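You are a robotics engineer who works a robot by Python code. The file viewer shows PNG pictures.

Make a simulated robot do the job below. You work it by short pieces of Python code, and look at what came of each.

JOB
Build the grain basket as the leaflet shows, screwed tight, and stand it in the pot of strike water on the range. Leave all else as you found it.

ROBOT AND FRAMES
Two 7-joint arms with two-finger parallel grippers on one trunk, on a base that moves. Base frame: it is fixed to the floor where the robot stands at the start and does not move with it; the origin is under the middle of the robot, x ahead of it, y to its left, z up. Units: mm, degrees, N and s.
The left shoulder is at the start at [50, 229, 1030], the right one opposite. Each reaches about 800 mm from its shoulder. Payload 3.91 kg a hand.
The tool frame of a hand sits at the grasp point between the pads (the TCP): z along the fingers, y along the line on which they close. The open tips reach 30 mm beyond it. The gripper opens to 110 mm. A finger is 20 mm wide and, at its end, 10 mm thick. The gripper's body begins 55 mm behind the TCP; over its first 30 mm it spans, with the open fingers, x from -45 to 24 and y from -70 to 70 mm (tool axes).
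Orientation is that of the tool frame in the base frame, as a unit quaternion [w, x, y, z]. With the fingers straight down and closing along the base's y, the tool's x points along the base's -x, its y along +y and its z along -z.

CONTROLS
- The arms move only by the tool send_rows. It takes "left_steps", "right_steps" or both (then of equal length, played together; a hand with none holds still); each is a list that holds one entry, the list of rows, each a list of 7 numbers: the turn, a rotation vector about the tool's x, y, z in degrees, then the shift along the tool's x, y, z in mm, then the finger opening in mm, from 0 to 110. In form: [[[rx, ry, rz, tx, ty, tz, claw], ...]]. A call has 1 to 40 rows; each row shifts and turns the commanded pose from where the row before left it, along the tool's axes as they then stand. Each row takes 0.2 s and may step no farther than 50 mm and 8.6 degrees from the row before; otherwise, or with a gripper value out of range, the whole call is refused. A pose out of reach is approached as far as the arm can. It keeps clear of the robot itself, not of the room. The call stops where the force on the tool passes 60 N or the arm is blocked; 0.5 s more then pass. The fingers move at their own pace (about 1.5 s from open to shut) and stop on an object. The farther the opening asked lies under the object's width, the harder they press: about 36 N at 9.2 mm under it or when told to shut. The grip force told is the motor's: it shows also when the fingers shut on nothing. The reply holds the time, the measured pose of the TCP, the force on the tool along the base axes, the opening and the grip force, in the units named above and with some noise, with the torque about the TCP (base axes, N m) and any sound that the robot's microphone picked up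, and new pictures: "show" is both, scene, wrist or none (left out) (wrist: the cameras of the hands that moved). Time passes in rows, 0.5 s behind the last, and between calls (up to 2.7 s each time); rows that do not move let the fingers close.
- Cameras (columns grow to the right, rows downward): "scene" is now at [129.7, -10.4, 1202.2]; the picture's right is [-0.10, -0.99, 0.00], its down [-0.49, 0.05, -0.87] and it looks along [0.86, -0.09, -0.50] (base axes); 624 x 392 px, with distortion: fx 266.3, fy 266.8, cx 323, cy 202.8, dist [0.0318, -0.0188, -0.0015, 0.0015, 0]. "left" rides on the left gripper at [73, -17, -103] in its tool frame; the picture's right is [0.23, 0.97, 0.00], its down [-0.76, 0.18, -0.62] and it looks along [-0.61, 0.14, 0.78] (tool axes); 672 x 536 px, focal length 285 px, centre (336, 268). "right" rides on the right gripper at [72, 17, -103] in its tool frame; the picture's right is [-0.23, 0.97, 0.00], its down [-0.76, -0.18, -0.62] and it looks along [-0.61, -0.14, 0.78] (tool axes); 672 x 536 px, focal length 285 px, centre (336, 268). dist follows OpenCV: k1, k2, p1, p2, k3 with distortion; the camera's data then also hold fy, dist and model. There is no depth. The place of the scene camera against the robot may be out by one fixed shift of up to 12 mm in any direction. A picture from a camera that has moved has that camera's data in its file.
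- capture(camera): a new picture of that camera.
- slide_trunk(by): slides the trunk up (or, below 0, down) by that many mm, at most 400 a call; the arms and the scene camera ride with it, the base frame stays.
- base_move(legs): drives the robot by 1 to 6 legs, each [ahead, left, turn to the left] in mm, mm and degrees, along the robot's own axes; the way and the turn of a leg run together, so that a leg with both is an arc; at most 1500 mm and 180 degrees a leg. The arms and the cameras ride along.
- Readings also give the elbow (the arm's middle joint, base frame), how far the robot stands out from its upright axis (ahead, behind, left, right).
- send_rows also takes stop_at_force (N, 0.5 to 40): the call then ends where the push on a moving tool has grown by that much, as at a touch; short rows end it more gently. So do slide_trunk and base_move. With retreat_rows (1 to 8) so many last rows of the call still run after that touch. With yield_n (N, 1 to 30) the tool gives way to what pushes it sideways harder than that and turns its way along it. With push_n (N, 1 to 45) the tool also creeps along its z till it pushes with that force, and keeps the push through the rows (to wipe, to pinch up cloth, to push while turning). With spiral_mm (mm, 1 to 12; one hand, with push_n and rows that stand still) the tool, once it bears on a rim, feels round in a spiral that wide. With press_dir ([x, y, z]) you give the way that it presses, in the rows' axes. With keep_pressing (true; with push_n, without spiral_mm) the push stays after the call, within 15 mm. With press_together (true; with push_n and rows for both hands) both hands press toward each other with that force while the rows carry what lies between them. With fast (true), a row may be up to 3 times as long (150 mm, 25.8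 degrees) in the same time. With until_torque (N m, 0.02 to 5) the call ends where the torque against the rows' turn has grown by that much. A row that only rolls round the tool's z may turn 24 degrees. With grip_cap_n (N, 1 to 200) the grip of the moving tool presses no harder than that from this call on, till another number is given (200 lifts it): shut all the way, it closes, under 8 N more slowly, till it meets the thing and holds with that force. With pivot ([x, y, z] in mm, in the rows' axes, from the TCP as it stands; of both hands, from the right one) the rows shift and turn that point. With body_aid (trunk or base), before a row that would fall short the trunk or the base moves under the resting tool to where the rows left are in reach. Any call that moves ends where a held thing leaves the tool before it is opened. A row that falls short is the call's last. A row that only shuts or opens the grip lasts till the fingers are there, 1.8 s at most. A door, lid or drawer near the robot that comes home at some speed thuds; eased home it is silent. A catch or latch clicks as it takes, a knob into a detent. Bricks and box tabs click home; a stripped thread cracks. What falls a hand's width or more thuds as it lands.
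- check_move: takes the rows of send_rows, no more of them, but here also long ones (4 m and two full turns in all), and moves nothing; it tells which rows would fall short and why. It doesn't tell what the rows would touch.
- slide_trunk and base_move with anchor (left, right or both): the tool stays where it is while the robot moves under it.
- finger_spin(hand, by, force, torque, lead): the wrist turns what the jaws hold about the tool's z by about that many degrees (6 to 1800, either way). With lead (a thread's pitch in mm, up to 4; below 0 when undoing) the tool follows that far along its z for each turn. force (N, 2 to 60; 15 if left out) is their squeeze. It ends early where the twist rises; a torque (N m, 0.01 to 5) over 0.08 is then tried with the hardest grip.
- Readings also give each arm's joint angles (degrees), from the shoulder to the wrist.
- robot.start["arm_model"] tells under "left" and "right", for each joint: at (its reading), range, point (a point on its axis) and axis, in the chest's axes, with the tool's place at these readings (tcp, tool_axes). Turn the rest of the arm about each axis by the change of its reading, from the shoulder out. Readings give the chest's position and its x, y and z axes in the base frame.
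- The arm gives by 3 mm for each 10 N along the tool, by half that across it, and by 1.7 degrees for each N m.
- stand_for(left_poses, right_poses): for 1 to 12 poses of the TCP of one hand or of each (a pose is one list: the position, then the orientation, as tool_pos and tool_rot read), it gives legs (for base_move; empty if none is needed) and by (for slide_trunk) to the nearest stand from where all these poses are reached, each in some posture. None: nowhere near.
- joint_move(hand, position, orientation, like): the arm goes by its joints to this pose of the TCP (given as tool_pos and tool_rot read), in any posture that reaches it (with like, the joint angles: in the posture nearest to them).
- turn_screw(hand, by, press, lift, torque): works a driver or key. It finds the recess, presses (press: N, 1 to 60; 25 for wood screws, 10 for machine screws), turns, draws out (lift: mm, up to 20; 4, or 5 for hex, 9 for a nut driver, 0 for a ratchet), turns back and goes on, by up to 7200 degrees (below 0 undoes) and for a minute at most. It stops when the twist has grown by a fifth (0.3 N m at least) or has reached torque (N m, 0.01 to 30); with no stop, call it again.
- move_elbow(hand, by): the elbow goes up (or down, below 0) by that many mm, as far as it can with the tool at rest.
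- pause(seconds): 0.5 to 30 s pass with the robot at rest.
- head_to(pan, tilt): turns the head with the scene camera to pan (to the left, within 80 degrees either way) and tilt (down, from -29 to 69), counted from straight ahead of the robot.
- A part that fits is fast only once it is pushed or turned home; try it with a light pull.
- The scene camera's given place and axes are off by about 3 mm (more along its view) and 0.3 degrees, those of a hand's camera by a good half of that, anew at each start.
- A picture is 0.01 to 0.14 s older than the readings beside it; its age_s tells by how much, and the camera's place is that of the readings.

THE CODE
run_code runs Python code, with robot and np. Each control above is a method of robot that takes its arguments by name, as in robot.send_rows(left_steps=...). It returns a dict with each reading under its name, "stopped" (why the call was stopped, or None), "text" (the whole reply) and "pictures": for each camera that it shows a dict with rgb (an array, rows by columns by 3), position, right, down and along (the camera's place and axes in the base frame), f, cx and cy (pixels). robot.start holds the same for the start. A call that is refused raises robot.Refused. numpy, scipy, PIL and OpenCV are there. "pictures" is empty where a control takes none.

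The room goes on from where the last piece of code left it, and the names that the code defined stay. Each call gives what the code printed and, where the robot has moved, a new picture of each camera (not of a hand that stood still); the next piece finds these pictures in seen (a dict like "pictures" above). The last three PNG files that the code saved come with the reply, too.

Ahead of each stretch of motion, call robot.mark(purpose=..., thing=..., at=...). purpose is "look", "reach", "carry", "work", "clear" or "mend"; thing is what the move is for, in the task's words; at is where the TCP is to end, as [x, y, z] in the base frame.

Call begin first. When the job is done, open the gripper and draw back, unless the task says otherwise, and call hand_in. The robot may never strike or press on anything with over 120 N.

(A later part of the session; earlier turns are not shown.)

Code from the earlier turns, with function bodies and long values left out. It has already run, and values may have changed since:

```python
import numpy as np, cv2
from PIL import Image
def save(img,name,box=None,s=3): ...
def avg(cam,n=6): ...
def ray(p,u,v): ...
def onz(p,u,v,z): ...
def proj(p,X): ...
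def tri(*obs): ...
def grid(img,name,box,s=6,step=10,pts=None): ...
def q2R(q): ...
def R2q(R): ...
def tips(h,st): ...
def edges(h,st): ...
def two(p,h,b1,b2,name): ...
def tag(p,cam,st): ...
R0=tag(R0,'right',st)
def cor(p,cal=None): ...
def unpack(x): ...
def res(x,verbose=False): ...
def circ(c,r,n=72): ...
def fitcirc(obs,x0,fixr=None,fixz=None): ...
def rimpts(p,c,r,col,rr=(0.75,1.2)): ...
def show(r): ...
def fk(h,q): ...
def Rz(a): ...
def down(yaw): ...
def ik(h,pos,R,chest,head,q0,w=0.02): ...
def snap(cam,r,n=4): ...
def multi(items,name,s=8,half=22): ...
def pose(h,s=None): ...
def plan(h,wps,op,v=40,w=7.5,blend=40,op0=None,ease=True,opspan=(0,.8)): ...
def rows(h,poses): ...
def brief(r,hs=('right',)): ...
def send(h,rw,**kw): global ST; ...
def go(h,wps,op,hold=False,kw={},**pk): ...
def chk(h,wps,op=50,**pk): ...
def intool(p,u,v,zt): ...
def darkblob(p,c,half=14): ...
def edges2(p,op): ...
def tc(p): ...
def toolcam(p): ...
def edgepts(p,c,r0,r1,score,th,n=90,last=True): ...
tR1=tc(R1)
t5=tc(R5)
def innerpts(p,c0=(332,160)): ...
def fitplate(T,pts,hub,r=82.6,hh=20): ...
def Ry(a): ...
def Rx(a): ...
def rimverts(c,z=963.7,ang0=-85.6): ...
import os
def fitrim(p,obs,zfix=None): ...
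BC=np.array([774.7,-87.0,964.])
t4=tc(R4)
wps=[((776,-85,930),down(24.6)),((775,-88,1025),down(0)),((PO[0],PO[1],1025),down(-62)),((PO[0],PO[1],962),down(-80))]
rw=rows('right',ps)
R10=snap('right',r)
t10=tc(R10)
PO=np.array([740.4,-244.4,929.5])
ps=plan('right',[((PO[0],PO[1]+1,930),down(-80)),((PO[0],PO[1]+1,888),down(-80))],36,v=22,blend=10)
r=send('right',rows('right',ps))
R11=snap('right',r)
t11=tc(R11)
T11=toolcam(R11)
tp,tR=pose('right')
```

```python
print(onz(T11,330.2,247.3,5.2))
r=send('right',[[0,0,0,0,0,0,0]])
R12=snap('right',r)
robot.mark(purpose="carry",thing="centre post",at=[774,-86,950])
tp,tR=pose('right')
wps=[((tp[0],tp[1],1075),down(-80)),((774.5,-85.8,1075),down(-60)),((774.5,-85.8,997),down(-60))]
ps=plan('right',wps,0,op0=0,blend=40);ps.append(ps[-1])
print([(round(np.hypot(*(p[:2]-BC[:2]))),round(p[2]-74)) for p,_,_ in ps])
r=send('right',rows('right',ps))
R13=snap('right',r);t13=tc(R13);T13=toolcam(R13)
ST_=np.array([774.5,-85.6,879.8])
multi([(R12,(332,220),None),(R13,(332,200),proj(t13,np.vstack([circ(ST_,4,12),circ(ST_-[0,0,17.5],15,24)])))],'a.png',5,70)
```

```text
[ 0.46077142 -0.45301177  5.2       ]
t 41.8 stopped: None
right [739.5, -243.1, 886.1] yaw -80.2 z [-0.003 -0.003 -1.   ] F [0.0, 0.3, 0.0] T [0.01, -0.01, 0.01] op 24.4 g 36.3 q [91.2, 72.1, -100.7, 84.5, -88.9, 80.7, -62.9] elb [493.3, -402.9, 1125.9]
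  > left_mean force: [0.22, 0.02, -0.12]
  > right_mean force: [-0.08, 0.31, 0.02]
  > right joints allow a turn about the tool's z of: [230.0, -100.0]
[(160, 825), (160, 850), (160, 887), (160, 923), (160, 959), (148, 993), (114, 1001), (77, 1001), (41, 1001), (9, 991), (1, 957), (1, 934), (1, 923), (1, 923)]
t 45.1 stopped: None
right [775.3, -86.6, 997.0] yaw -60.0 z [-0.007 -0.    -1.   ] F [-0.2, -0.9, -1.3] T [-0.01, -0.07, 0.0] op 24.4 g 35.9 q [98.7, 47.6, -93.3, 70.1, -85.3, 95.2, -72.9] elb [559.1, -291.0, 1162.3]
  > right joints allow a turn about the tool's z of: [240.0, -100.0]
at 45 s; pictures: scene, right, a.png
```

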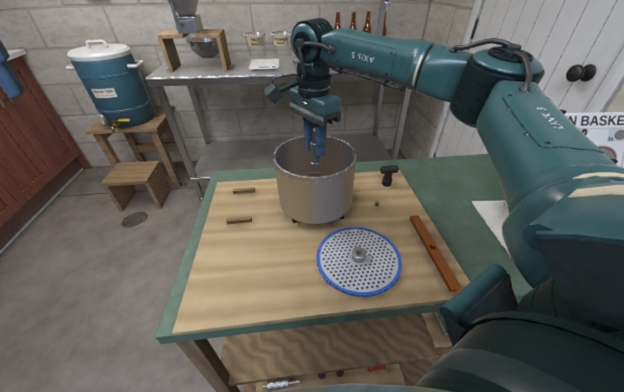

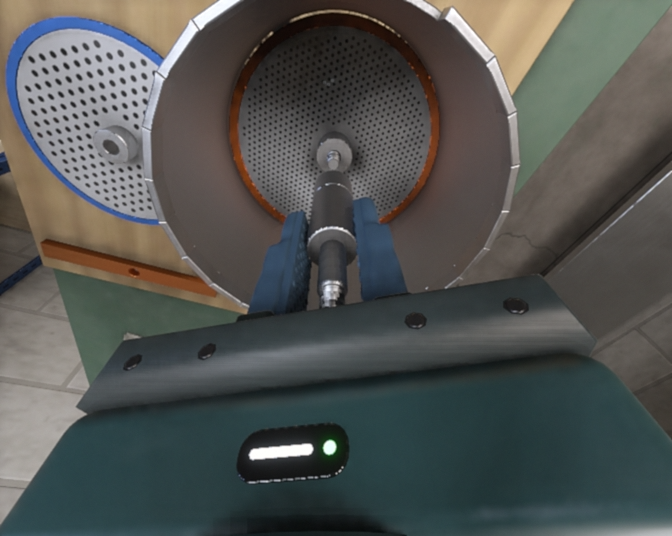

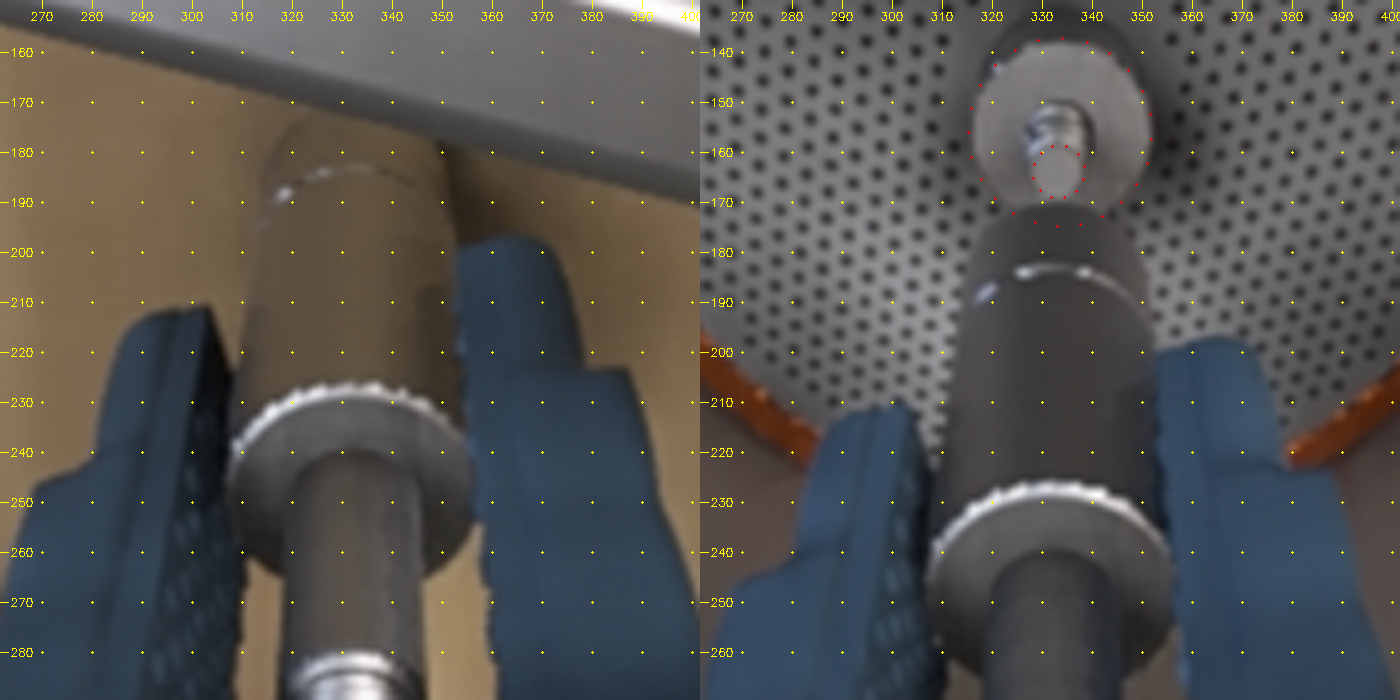

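```python
print('shoulder',onz(T13,332,247.8,5.2),'bottom edge',onz(T13,332.7,171,74.2))
pb=onz(T13,332.7,171,74.2)-[12*np.cos(np.radians(13)),12*np.sin(np.radians(13)),0];print(pb)
tp,tR=pose('right');print('post bottom',tp+tR@pb)
R=down(-60);tgt=ST_-R@pb
ps=plan('right',[((tgt[0],tgt[1],975),R),((tgt[0],tgt[1],960),R)],0,op0=0,v=12,blend=5);ps.append(ps[-1])
r=send('right',rows('right',ps))
tp,tR=pose('right');print('post bottom',tp+tR@pb)
R14=snap('right',r);t14=tc(R14);T14=toolcam(R14)
multi([(R14,(332,200),proj(t14,np.vstack([circ(ST_-[0,0,17.5],15,24),circ(tp+tR@pb,12,24)])))],'a.png',8,60)
```

```text
shoulder [-0.00547917  0.29638672  5.2       ] bottom edge [10.71905899  2.79033188 74.2       ]
[-0.97338179  0.09091923 74.2       ]
post bottom [775.33143593 -87.43195883 922.79823052]
t 46.8 stopped: None
right [774.2, -85.5, 961.0] yaw -59.9 z [-0.001 -0.002 -1.   ] F [0.4, -0.6, -1.7] T [-0.01, -0.01, 0.03] op 24.4 g 35.7 q [95.0, 48.2, -94.0, 71.9, -86.9, 90.8, -71.8] elb [557.9, -298.0, 1148.1]
  > right joints allow a turn about the tool's z of: [240.0, -100.0]
post bottom [774.69266178 -86.42519483 886.80096337]
at 47 s; pictures: scene, right, a.png
```

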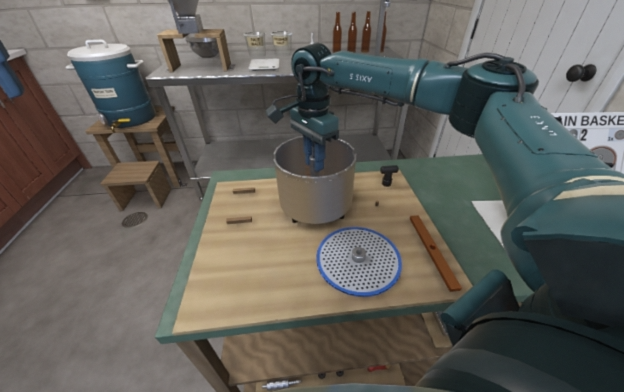

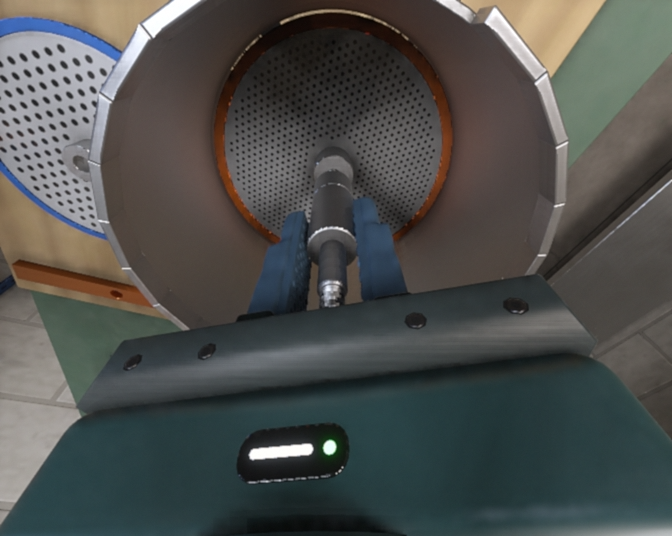

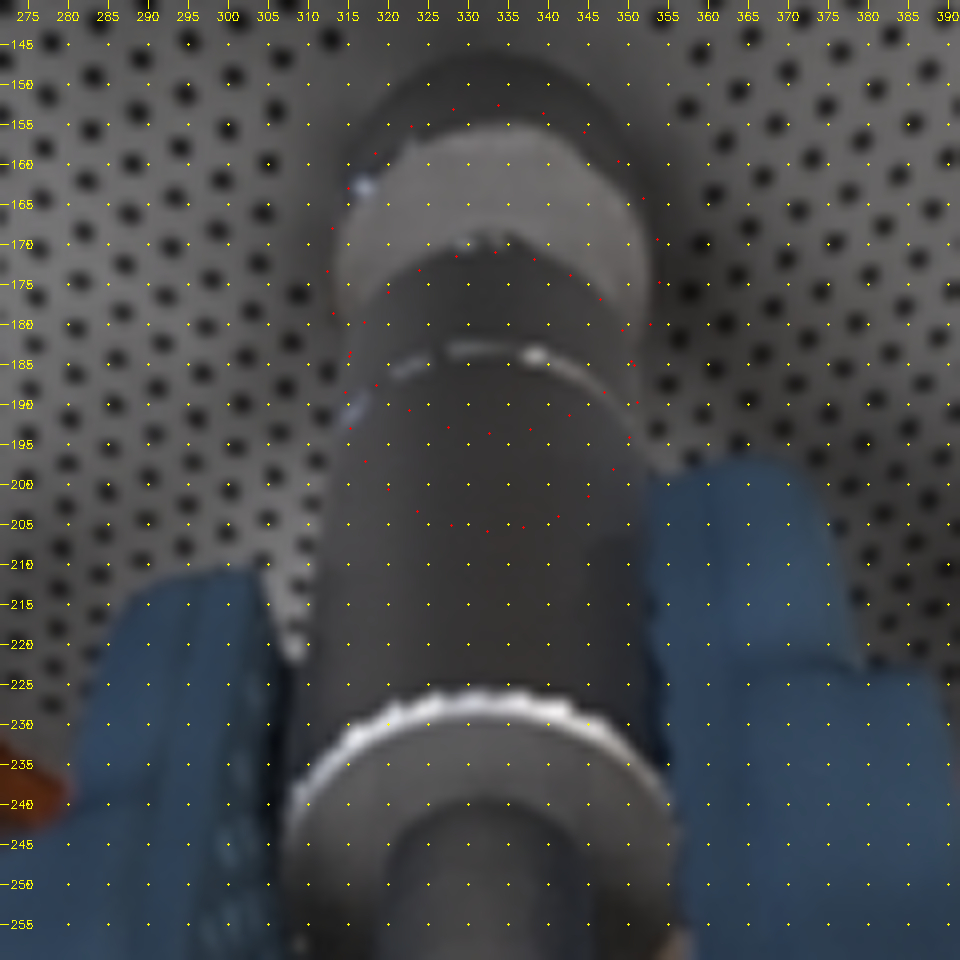

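```python
r=send('right',[[0,0,0,0,0,2.0,0]]*12,stop_at_force=6)
tp,tR=pose('right');print('post bottom',tp+tR@pb)
R15=snap('right',r);t15=tc(R15)
multi([(R15,(332,200),proj(t15,np.vstack([circ(ST_-[0,0,17.5],15,24),circ(tp+tR@pb,12,24)])))],'a.png',8,60)
```

```text
t 49.5 stopped: stopped in row 11 (right hand): the force on the tool changed by as much as was asked; the commanded pose now lies on the row's line, as far along as the tool got
right [773.7, -84.2, 943.9] yaw -60.0 z [ 0.003 -0.002 -1.   ] F [-0.6, -2.6, -2.4] T [0.04, -0.04, 0.0] op 24.4 g 36.4 q [93.3, 48.4, -94.3, 72.4, -87.7, 88.8, -71.6] elb [560.4, -294.4, 1138.6]
  > right joints allow a turn about the tool's z of: [240.0, -100.0]
  > stopped in row 11 (right hand): the force on the tool changed by as much as was asked; the commanded pose now lies on the row's line, as far along as the tool got
post bottom [774.52244192 -85.14593049 869.7041474 ]
at 49 s; pictures: scene, right, a.png
```

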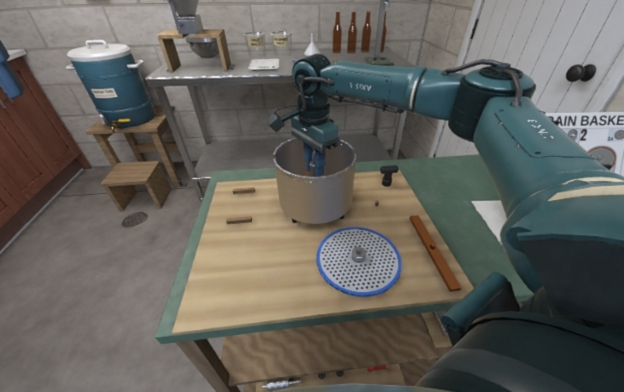

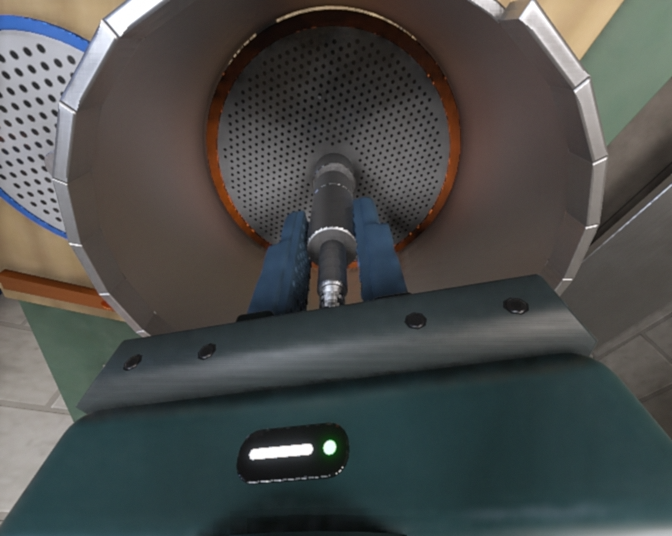

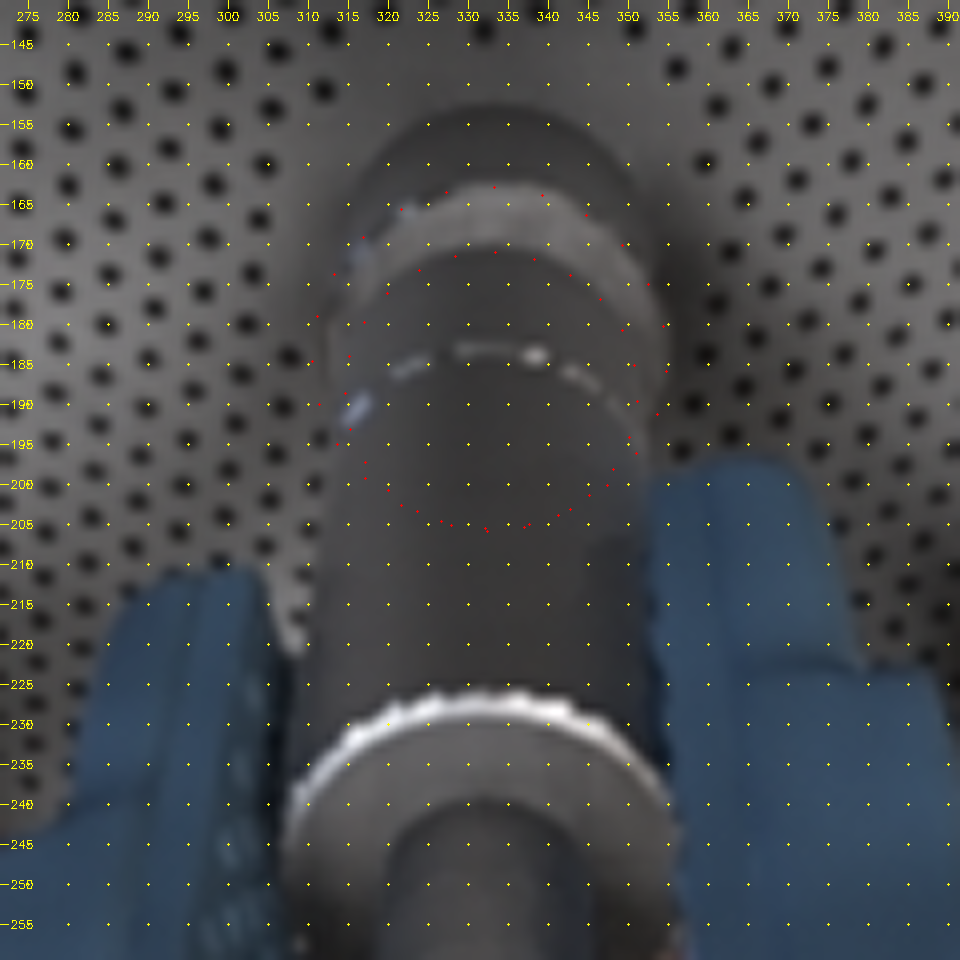

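```python
robot.mark(purpose="work",thing="centre post",at=[774,-85,937])
r=send('right',[[0,0,10,0,0,0,0]]+[[0,0,20,0,0,0,0]]*9+[[0,0,10,0,0,0,0]],push_n=5,until_torque=0.3)
R16=snap('right',r);t16=tc(R16)
tp,tR=pose('right');print('post bottom',tp+tR@pb)
multi([(R16,(332,200),proj(t16,np.vstack([circ(ST_-[0,0,17.5],15,24),circ(tp+tR@pb,12,24)])))],'a.png',8,60)
```

```text
t 52.2 stopped: None
right [774.2, -85.4, 943.6] yaw 99.8 z [ 0.003 -0.005 -1.   ] F [1.5, -5.9, 2.0] T [-0.23, 0.23, 0.05] op 24.4 g 36.7 q [91.2, 48.5, -91.0, 72.1, -89.5, 90.3, 128.4] elb [560.4, -295.2, 1133.2]
  > right joints allow a turn about the tool's z of: [40.0, -300.0]
post bottom [774.18947992 -84.8566338  869.39555013]
at 52 s; pictures: scene, right, a.png
```

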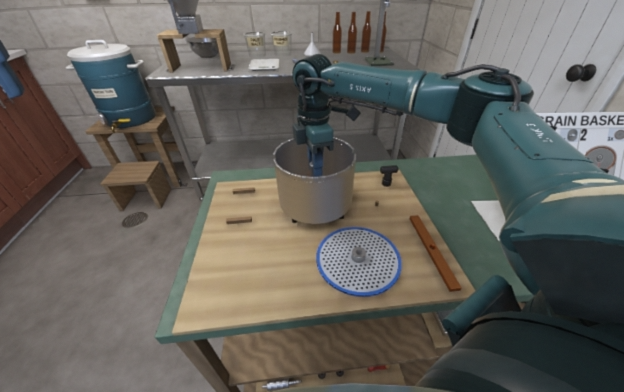

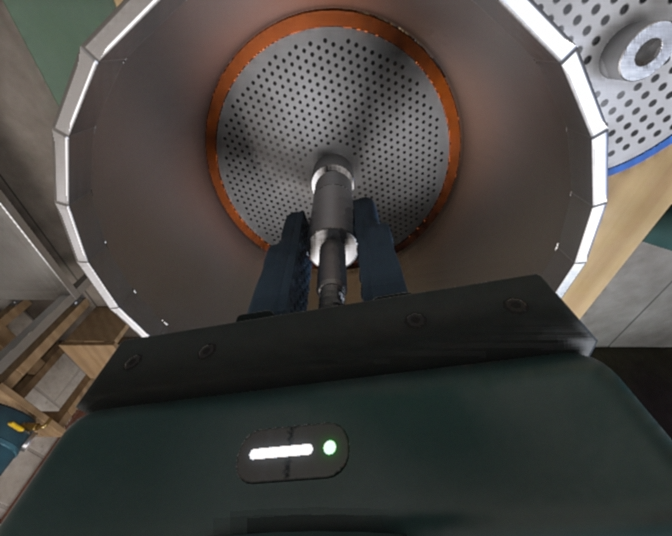

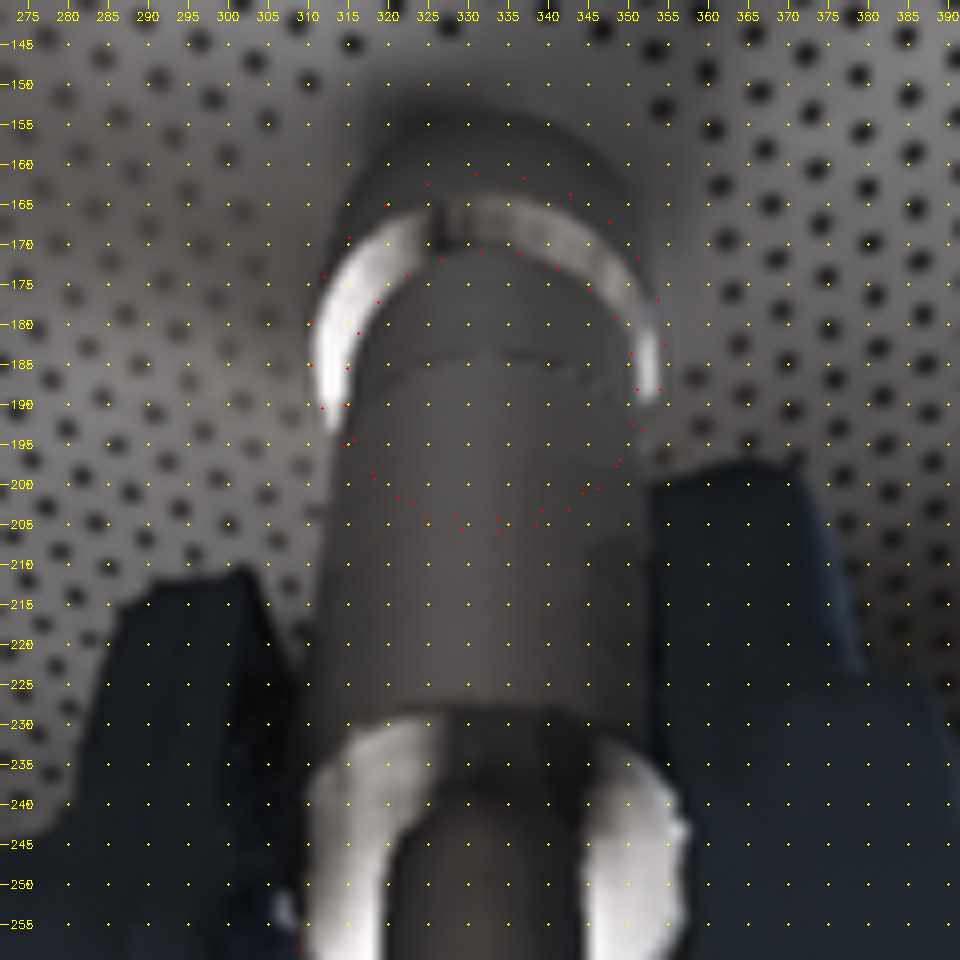

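```python
tp,tR=pose('right');d=tR.T@np.array([0.2,-1.0,0])
r=send('right',[[0,0,0,*map(float,d),0]])
r=robot.finger_spin(hand='right',by=1800,force=15,lead=1.5);ST=r;brief(r)
R17=snap('right',r);t17=tc(R17)
tp,tR=pose('right')
multi([(R17,(332,215),proj(t17,np.vstack([circ(ST_-[0,0,17.5],15,24),circ(ST_-[0,0,17.5],12,24),circ(ST_+[0,0,51.5],12,24)])))],'a.png',7,75)
```

```text
t 52.5 stopped: None
right [774.2, -85.4, 943.6] yaw 99.8 z [ 0.003 -0.005 -1.   ] F [0.2, -4.1, 2.4] T [-0.17, 0.27, -0.03] op 24.4 g 36.1 q [91.2, 48.5, -91.0, 72.1, -89.4, 90.3, 128.4] elb [560.4, -295.2, 1133.2]
  > right joints allow a turn about the tool's z of: [40.0, -300.0]
t 119.3 stopped: None
right [773.7, -85.8, 938.2] yaw 79.4 z [-0.    -0.003 -1.   ] F [-0.4, 0.3, -0.4] T [-0.01, -0.03, -0.03] op 38.5 g 0.0 q [73.9, 45.8, -62.1, 72.1, -106.0, 101.7, 147.1] elb [557.5, -288.3, 1077.6]
  > left_mean force: [-0.02, -0.17, -0.09]
  > right_mean force: [-0.14, -0.05, 0.04]
  > fingers rolled: 1100.0
  > strokes: 7
at 119 s; pictures: scene, right, a.png
```

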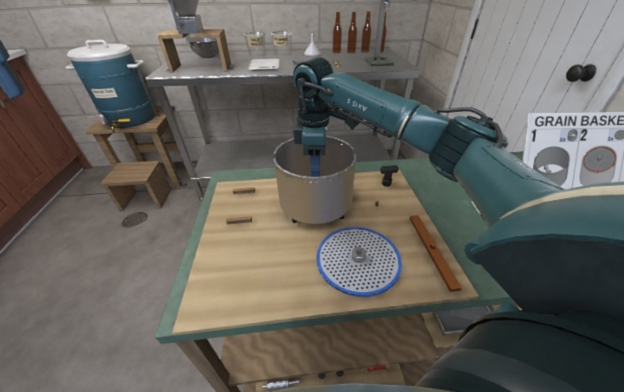

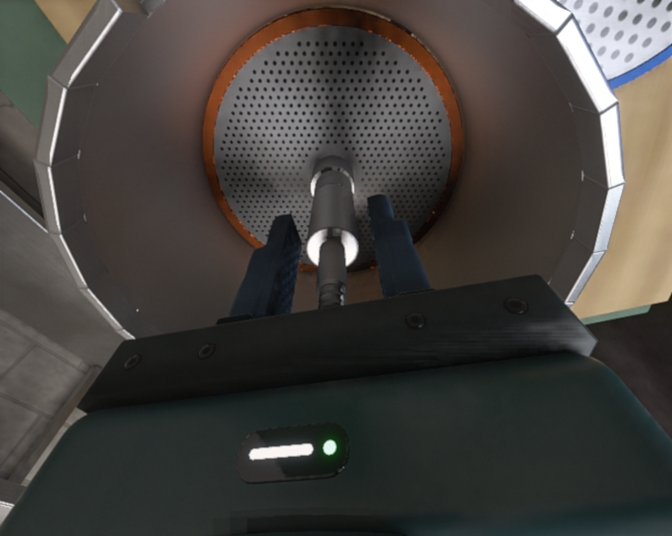

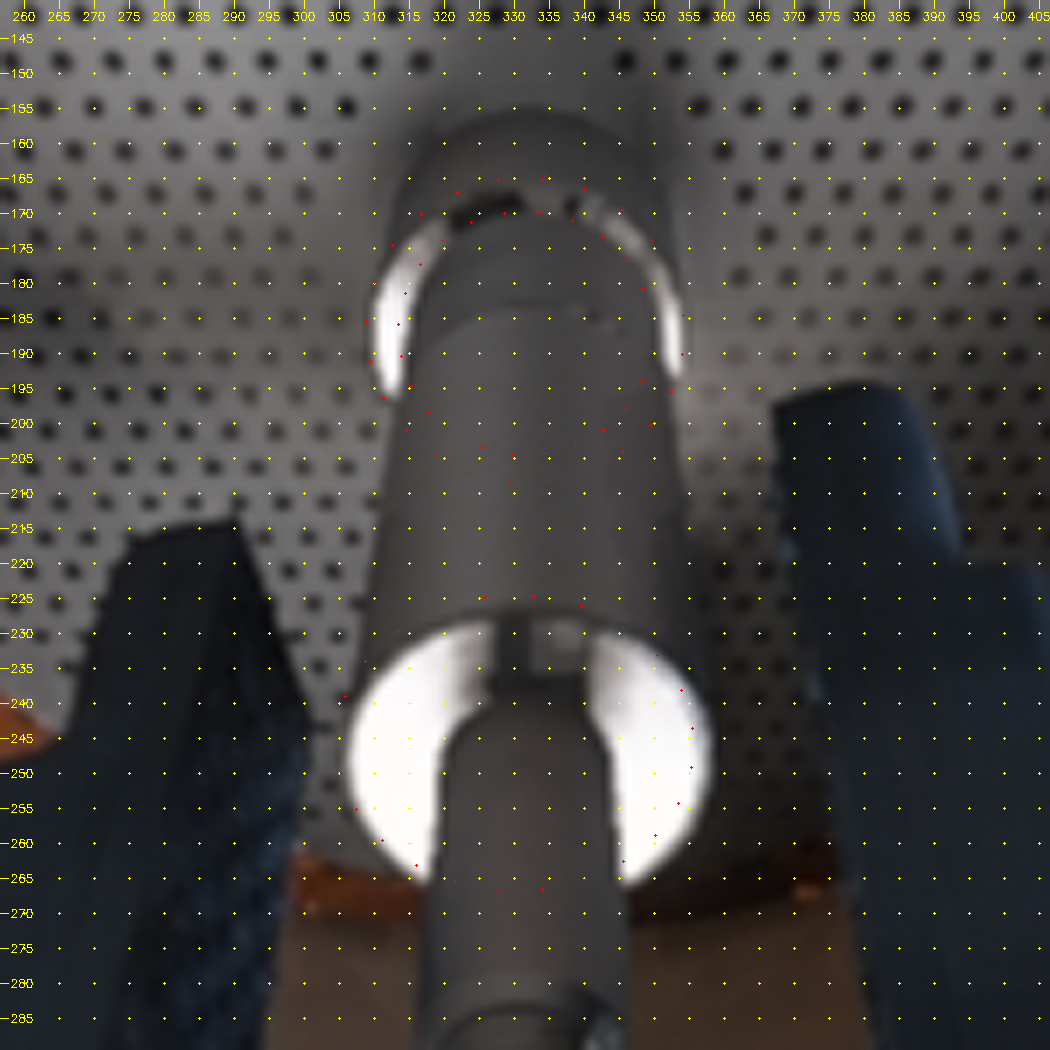

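```python
print(r['text'][-400:])
r=robot.finger_spin(hand='right',by=900,force=15,lead=1.5);ST=r;brief(r)
R18=snap('right',r);t18=tc(R18)
tp,tR=pose('right')
multi([(R18,(332,215),proj(t18,np.vstack([circ(ST_-[0,0,17.5],15,24),circ(ST_-[0,0,17.5],12,24),circ(ST_+[0,0,51.5],12,24)])))],'a.png',7,75)
```

```text
angles: [73.9, 45.8, -62.1, 72.1, -106.0, 101.7, 147.1]
right_elbow: [557.5, -288.3, 1077.6]
trunk travel left (down, up): [-348.0, 155.0]
robot x, y, heading: [127.9, -3.1, 24.4]
stands out: [613.0, 295.0, 380.0, 508.0]
chest position: [127.1, -1.2, 1127.8]
chest axes: [[0.9096, 0.4155, 0.0], [-0.4155, 0.9096, 0.0], [0.0, 0.0, 1.0]]
head pan, tilt: [-35.1, 40.1]
fingers rolled: 1100.0
strokes: 7
t 156.9 stopped: it turns too hard, or the strokes slip, at about 0.56 N m
right [773.8, -85.5, 937.2] yaw -121.8 z [ 0.  0. -1.] F [0.8, 0.7, -0.4] T [0.0, 0.02, -0.03] op 38.2 g 0.1 q [77.7, 47.0, -69.1, 72.1, -101.7, 98.5, -10.9] elb [559.0, -290.6, 1087.3]
  > left_mean force: [-0.15, -0.13, -0.15]
  > right_mean force: [-0.16, 0.17, 0.07]
  > fingers rolled: 201.0
  > strokes: 5
  > stopped: it turns too hard, or the strokes slip, at about 0.56 N m
at 157 s; pictures: scene, right, a.png
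```

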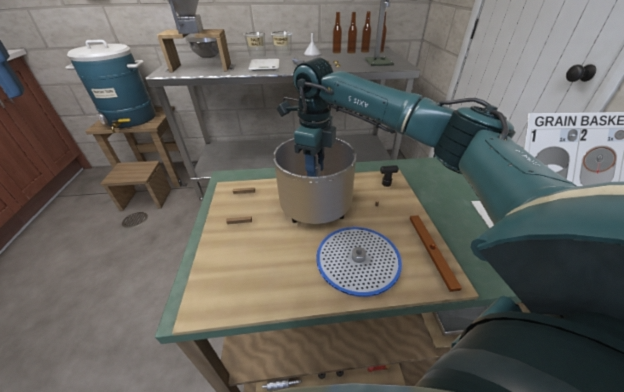

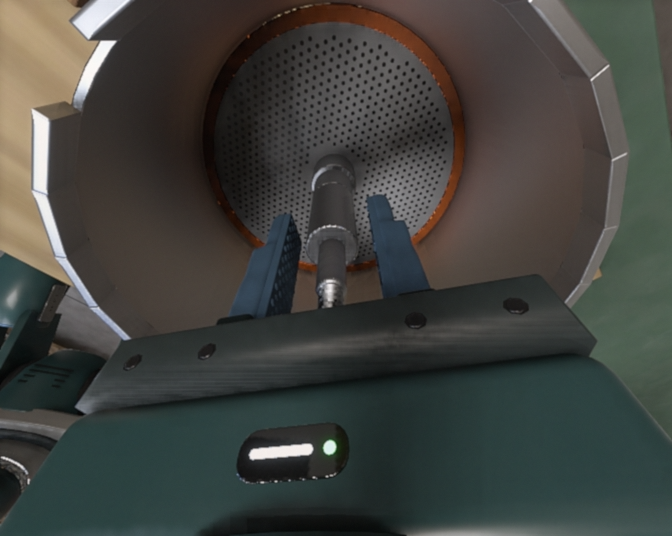

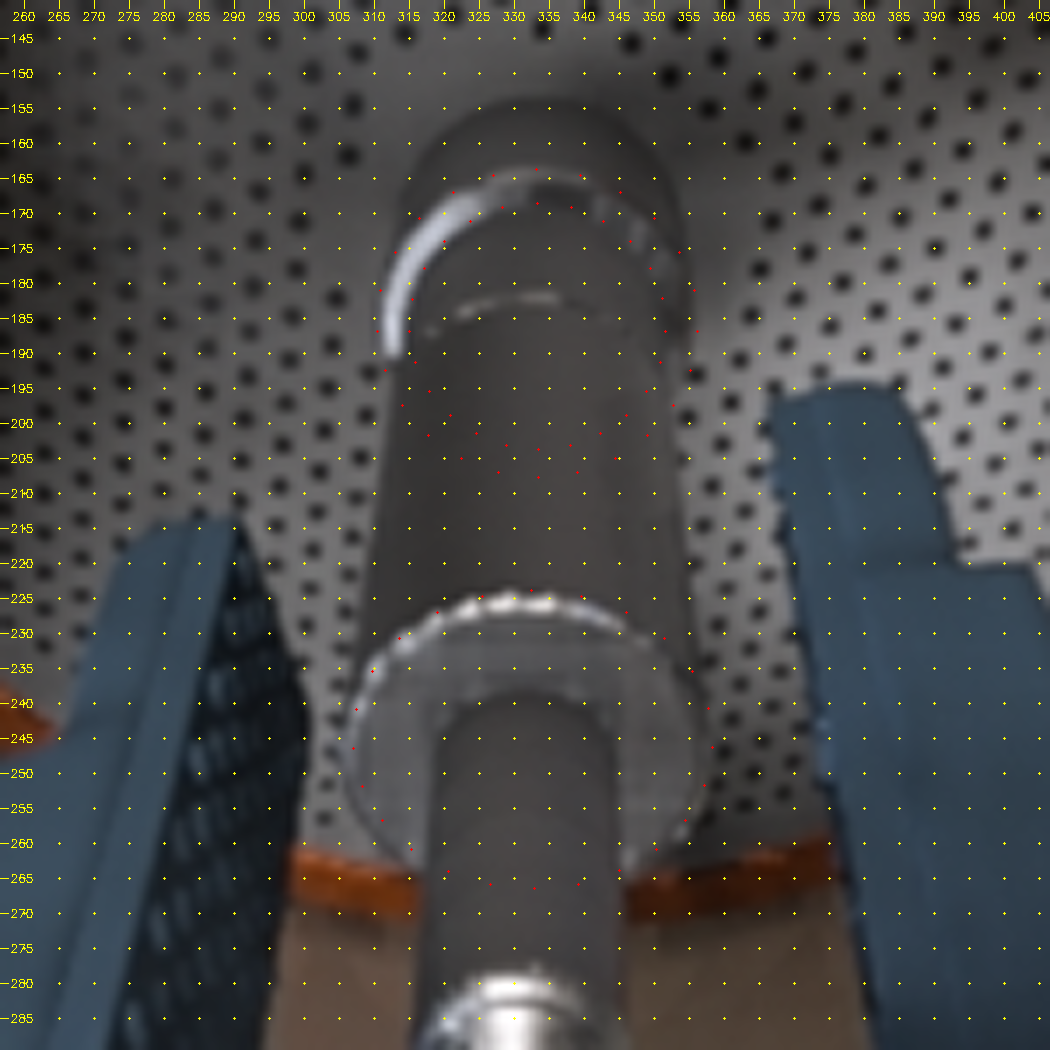

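```python
grid(R18,'a.png',(10,0,170,345),4,20,proj(t18,rimverts(BC)))
grid(R18,'b.png',(500,0,660,345),4,20,proj(t18,rimverts(BC)))
Image.fromarray(np.hstack([np.array(Image.open('a.png')),np.array(Image.open('b.png'))])).save('a.png');os.remove('b.png')
print([(i,tuple(v)) for i,v in enumerate(proj(t18,rimverts(BC)[:24]).round(0).astype(int).tolist())])
```

```text
[(0, (471, 380)), (1, (511, 357)), (2, (550, 325)), (3, (584, 282)), (4, (609, 227)), (5, (617, 157)), (6, (595, 78)), (7, (532, 0)), (8, (426, -56)), (9, (296, -67)), (10, (175, -28)), (11, (93, 44)), (12, (56, 125)), (13, (53, 200)), (14, (73, 262)), (15, (104, 309)), (16, (142, 346)), (17, (182, 372)), (18, (223, 390)), (19, (265, 402)), (20, (306, 408)), (21, (347, 409)), (22, (389, 405)), (23, (430, 395))]
at 157 s; pictures: a.png
```

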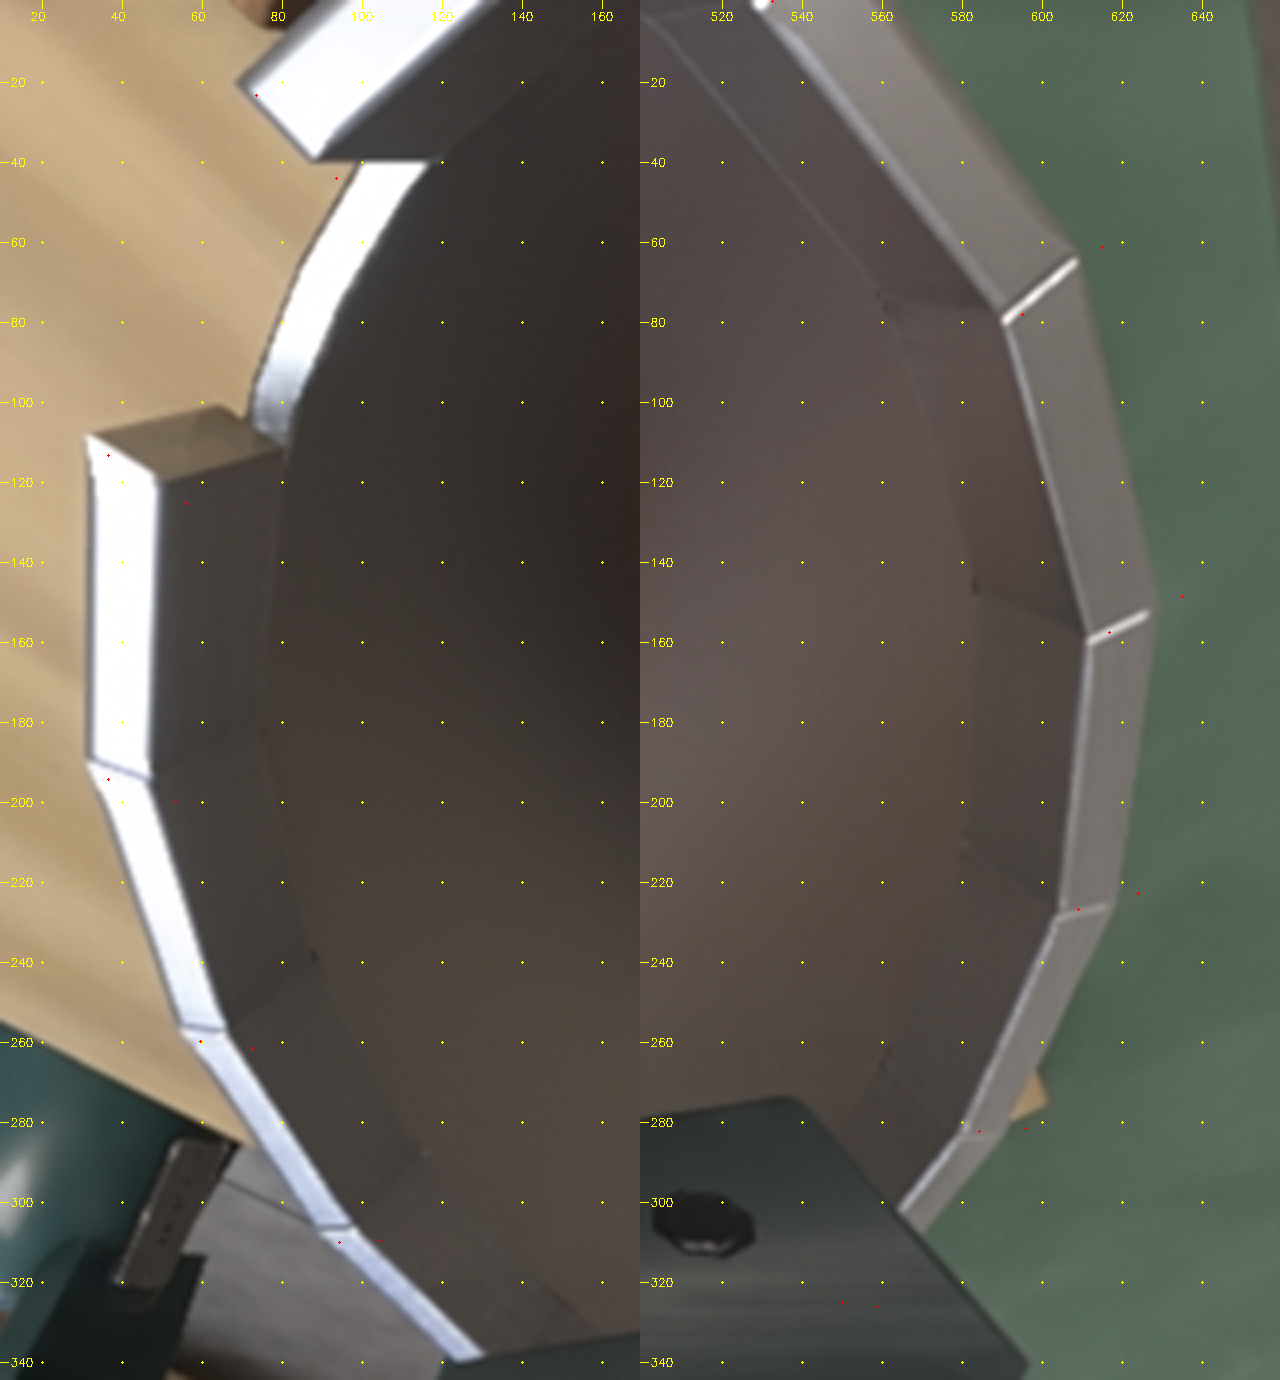

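```python
obs18=[(11,(88,39.5)),(12,(49.5,120)),(13,(47.5,194.5)),(14,(66,257)),(15,(98.5,306)),(6,(590,80)),(5,(611,160)),(4,(603.5,228.5)),(3,(579,283))]
print(fitrim(t18,obs18))
r=send('right',[[0,0,0,0,0,0,0]])
r=send('right',[[0,0,3,0,0,0,0]]*14,push_n=12,until_torque=0.9)
R19=snap('right',r);t19=tc(R19)
```

```text
(array([773.8, -85.6, 963.5, -86.3]), np.float64(0.43))
t 157.7 stopped: None
right [773.8, -85.5, 937.1] yaw -121.8 z [ 0.  0. -1.] F [-0.6, 0.4, 2.0] T [0.01, -0.12, 0.01] op 24.5 g 35.9 q [77.7, 47.0, -69.1, 72.1, -101.7, 98.5, -11.0] elb [559.0, -290.6, 1087.3]
  > left_mean force: [-0.01, 0.09, -0.02]
  > right_mean force: [0.23, -0.08, 0.06]
  > right joints allow a turn about the tool's z of: [180.0, -160.0]
t 162.1 stopped: None
right [773.9, -86.4, 932.8] yaw -163.2 z [ 0.002  0.    -1.   ] F [2.3, -2.0, 11.6] T [0.01, -0.02, 0.42] op 24.6 g 35.7 q [76.2, 46.6, -67.0, 72.0, -103.2, 98.9, 30.1] elb [559.8, -286.5, 1080.7]
  > right joints allow a turn about the tool's z of: [140.0, -200.0]
at 162 s; pictures: scene, right
```

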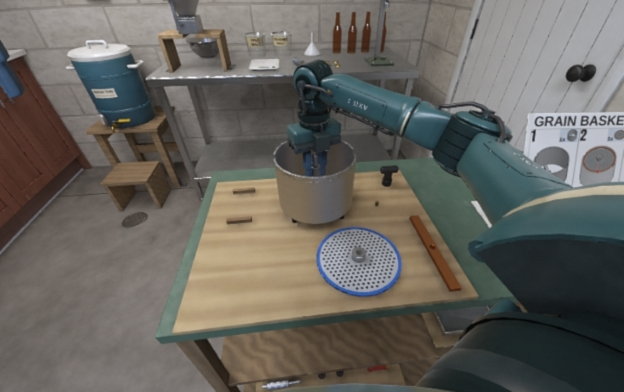

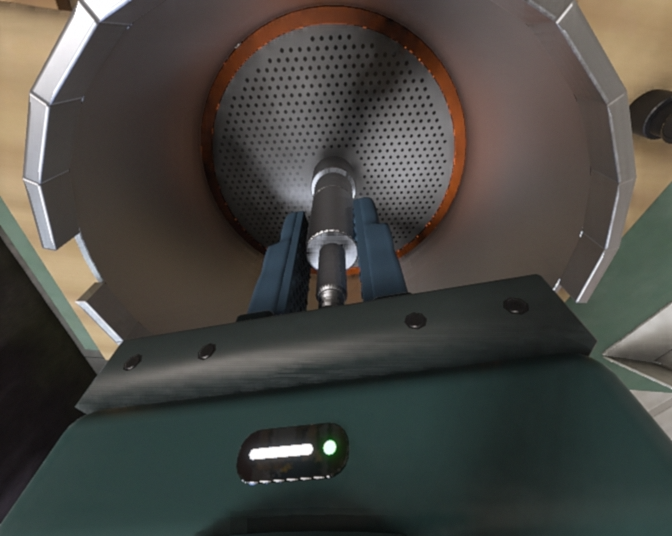

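```python
robot.mark(purpose="clear",thing="centre post",at=[774,-86,1025])
tp,tR=pose('right')
ps=[(tp,tR,40)]+plan('right',[((774,-86,1028),down(-140))],50,op0=40,v=35)
r=send('right',rows('right',ps))
R20=snap('right',r);t20=tc(R20)
PT_=np.array([773.8,-85.6,979.8])
grid(R20,'a.png',(120,0,550,320),3,20,proj(t20,np.vstack([rimverts((773.8,-85.6),963.5,-86.3),circ(PT_,4.5,12),circ(PT_-[0,0,48.5],12,24)])))
print([(i,tuple(v)) for i,v in enumerate(proj(t20,rimverts((773.8,-85.6),963.5,-86.3)[:24]).round(0).astype(int).tolist())])
```

```text
t 164.6 stopped: None
right [774.9, -85.3, 1024.1] yaw -141.0 z [-0.001  0.002 -1.   ] F [0.5, 0.3, 0.6] T [0.02, -0.02, 0.02] op 49.9 g 0.1 q [88.5, 45.5, -69.6, 69.4, -98.0, 107.6, 7.9] elb [562.7, -280.1, 1125.6]
  > right joints allow a turn about the tool's z of: [160.0, -180.0]
[(0, (454, 245)), (1, (473, 215)), (2, (485, 179)), (3, (487, 137)), (4, (476, 93)), (5, (451, 51)), (6, (410, 17)), (7, (358, -3)), (8, (301, -2)), (9, (249, 18)), (10, (209, 52)), (11, (185, 95)), (12, (176, 139)), (13, (179, 181)), (14, (192, 216)), (15, (212, 246)), (16, (235, 269)), (17, (262, 286)), (18, (290, 296)), (19, (319, 302)), (20, (348, 302)), (21, (377, 296)), (22, (405, 285)), (23, (431, 268))]
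at 165 s; pictures: scene, right, a.png
```

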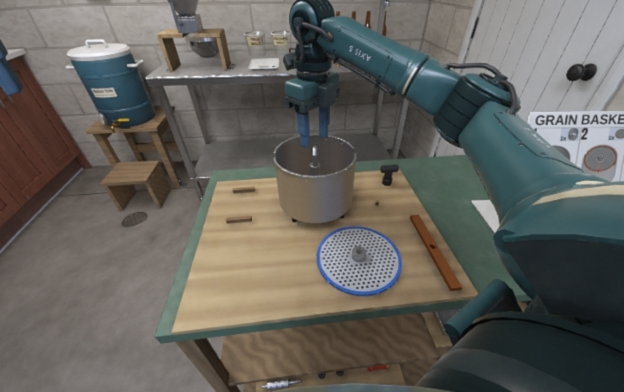

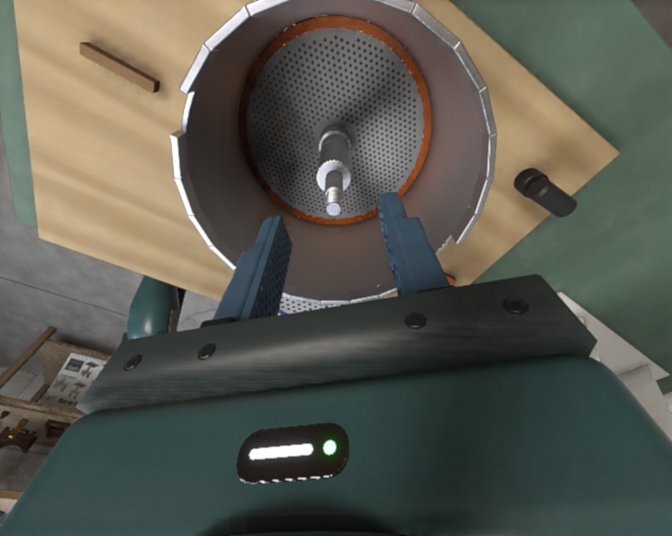

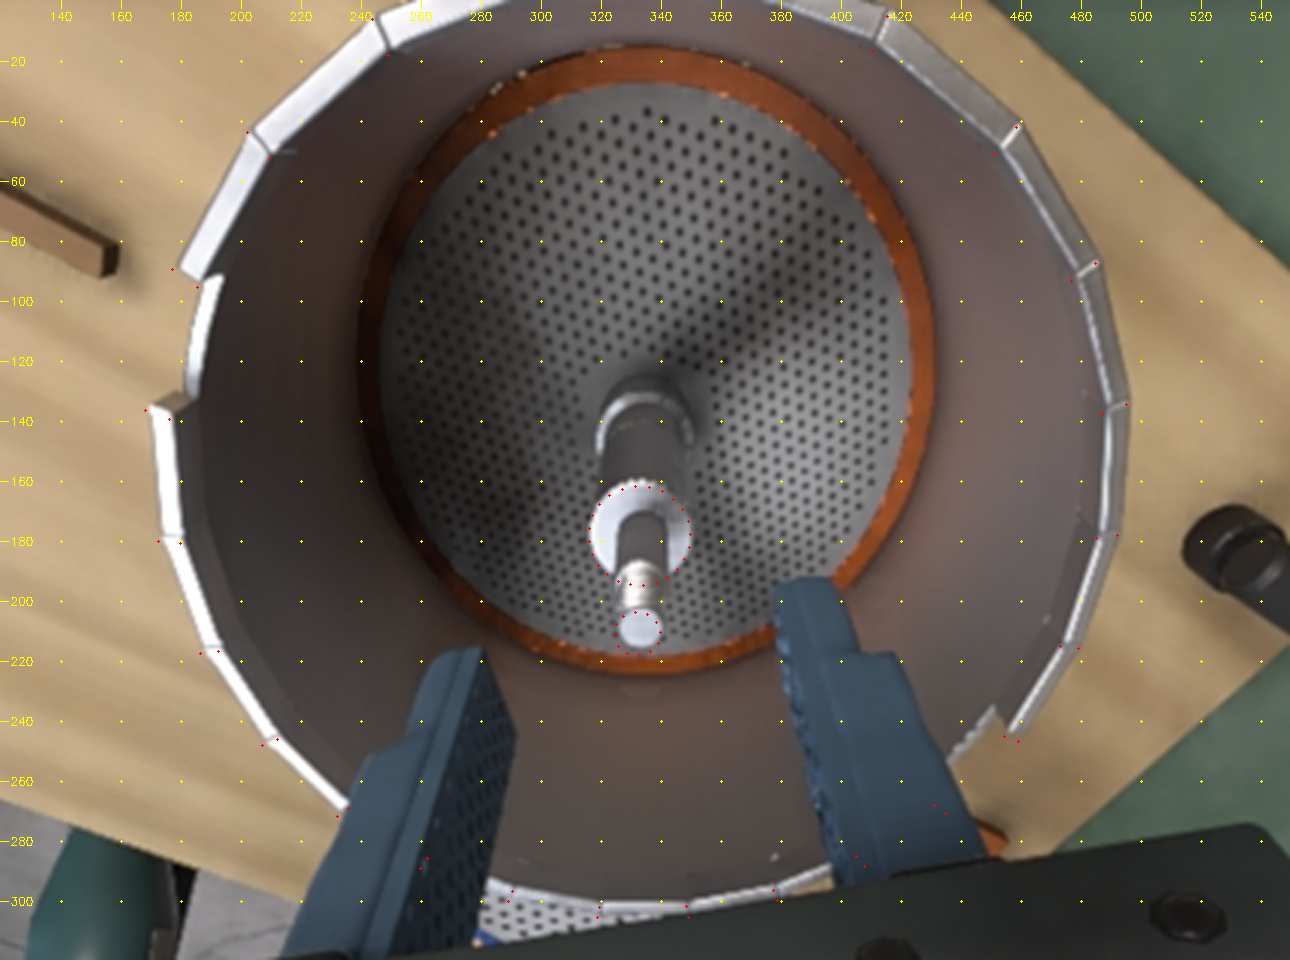

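```python
obs20=[(0,(455.5,243)),(1,(474.5,213.5)),(2,(486.5,177)),(3,(489,135)),(4,(479,91.5)),(5,(453,48.5)),(6,(411.5,13.5)),(9,(250.5,16)),(10,(209.5,50.5)),(11,(187,93.5)),(12,(177.5,138)),(13,(180.5,179)),(14,(193.5,215)),(15,(213,244.5))]
print(fitrim(t20,obs20));print([onz(t20,333.3,208.7,z).round(1) for z in(978,980)],onz(t20,333,176.5,931.3).round(1))
print('knob',tri((t20,526,181.5),(t4,108.5,144),(t10,426.5,214)))
B=np.array([580.4,-147.1,830.8])
robot.mark(purpose="reach",thing="blue sieve plate",at=[580,-147,849])
ps=plan('right',[((600,-141,1028),down(-100)),((B[0],B[1],960),down(-90)),((B[0],B[1],885),down(-90))],54,blend=45)
print([(round(np.hypot(*(p[:2]-BC[:2]))),round(p[2])) for p,_,_ in ps])
r=send('right',rows('right',ps))
R21=snap('right',r);t21=tc(R21)
multi([(R21,proj(t21,B)[0],proj(t21,np.vstack([B,circ(B,15,24),circ(B,6.7,12)])))],'a.png',9,45)
```

```text
(array([774.9, -86. , 963.2, -86.2]), np.float64(0.28))
[array([774.5, -86.2, 978. ]), array([775.4, -85.8, 980. ])] [775.3 -85.2 931.3]
knob (array([ 825.6, -305.3,  814.9]), [1.7, 2.0, 1.7])
[(10, 1024), (32, 1025), (62, 1025), (93, 1026), (124, 1027), (152, 1026), (172, 1020), (194, 992), (201, 956), (203, 920), (203, 897), (203, 885)]
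t 167.5 stopped: None
right [579.1, -147.7, 884.8] yaw -89.8 z [ 0.    -0.006 -1.   ] F [0.9, 0.8, 0.3] T [0.02, 0.0, 0.0] op 54.6 g 0.2 q [73.3, 77.5, -82.7, 124.8, -98.2, 85.0, -18.2] elb [468.5, -424.4, 1105.4]
  > right joints allow a turn about the tool's z of: [190.0, -150.0]
at 168 s; pictures: scene, right, a.png
```

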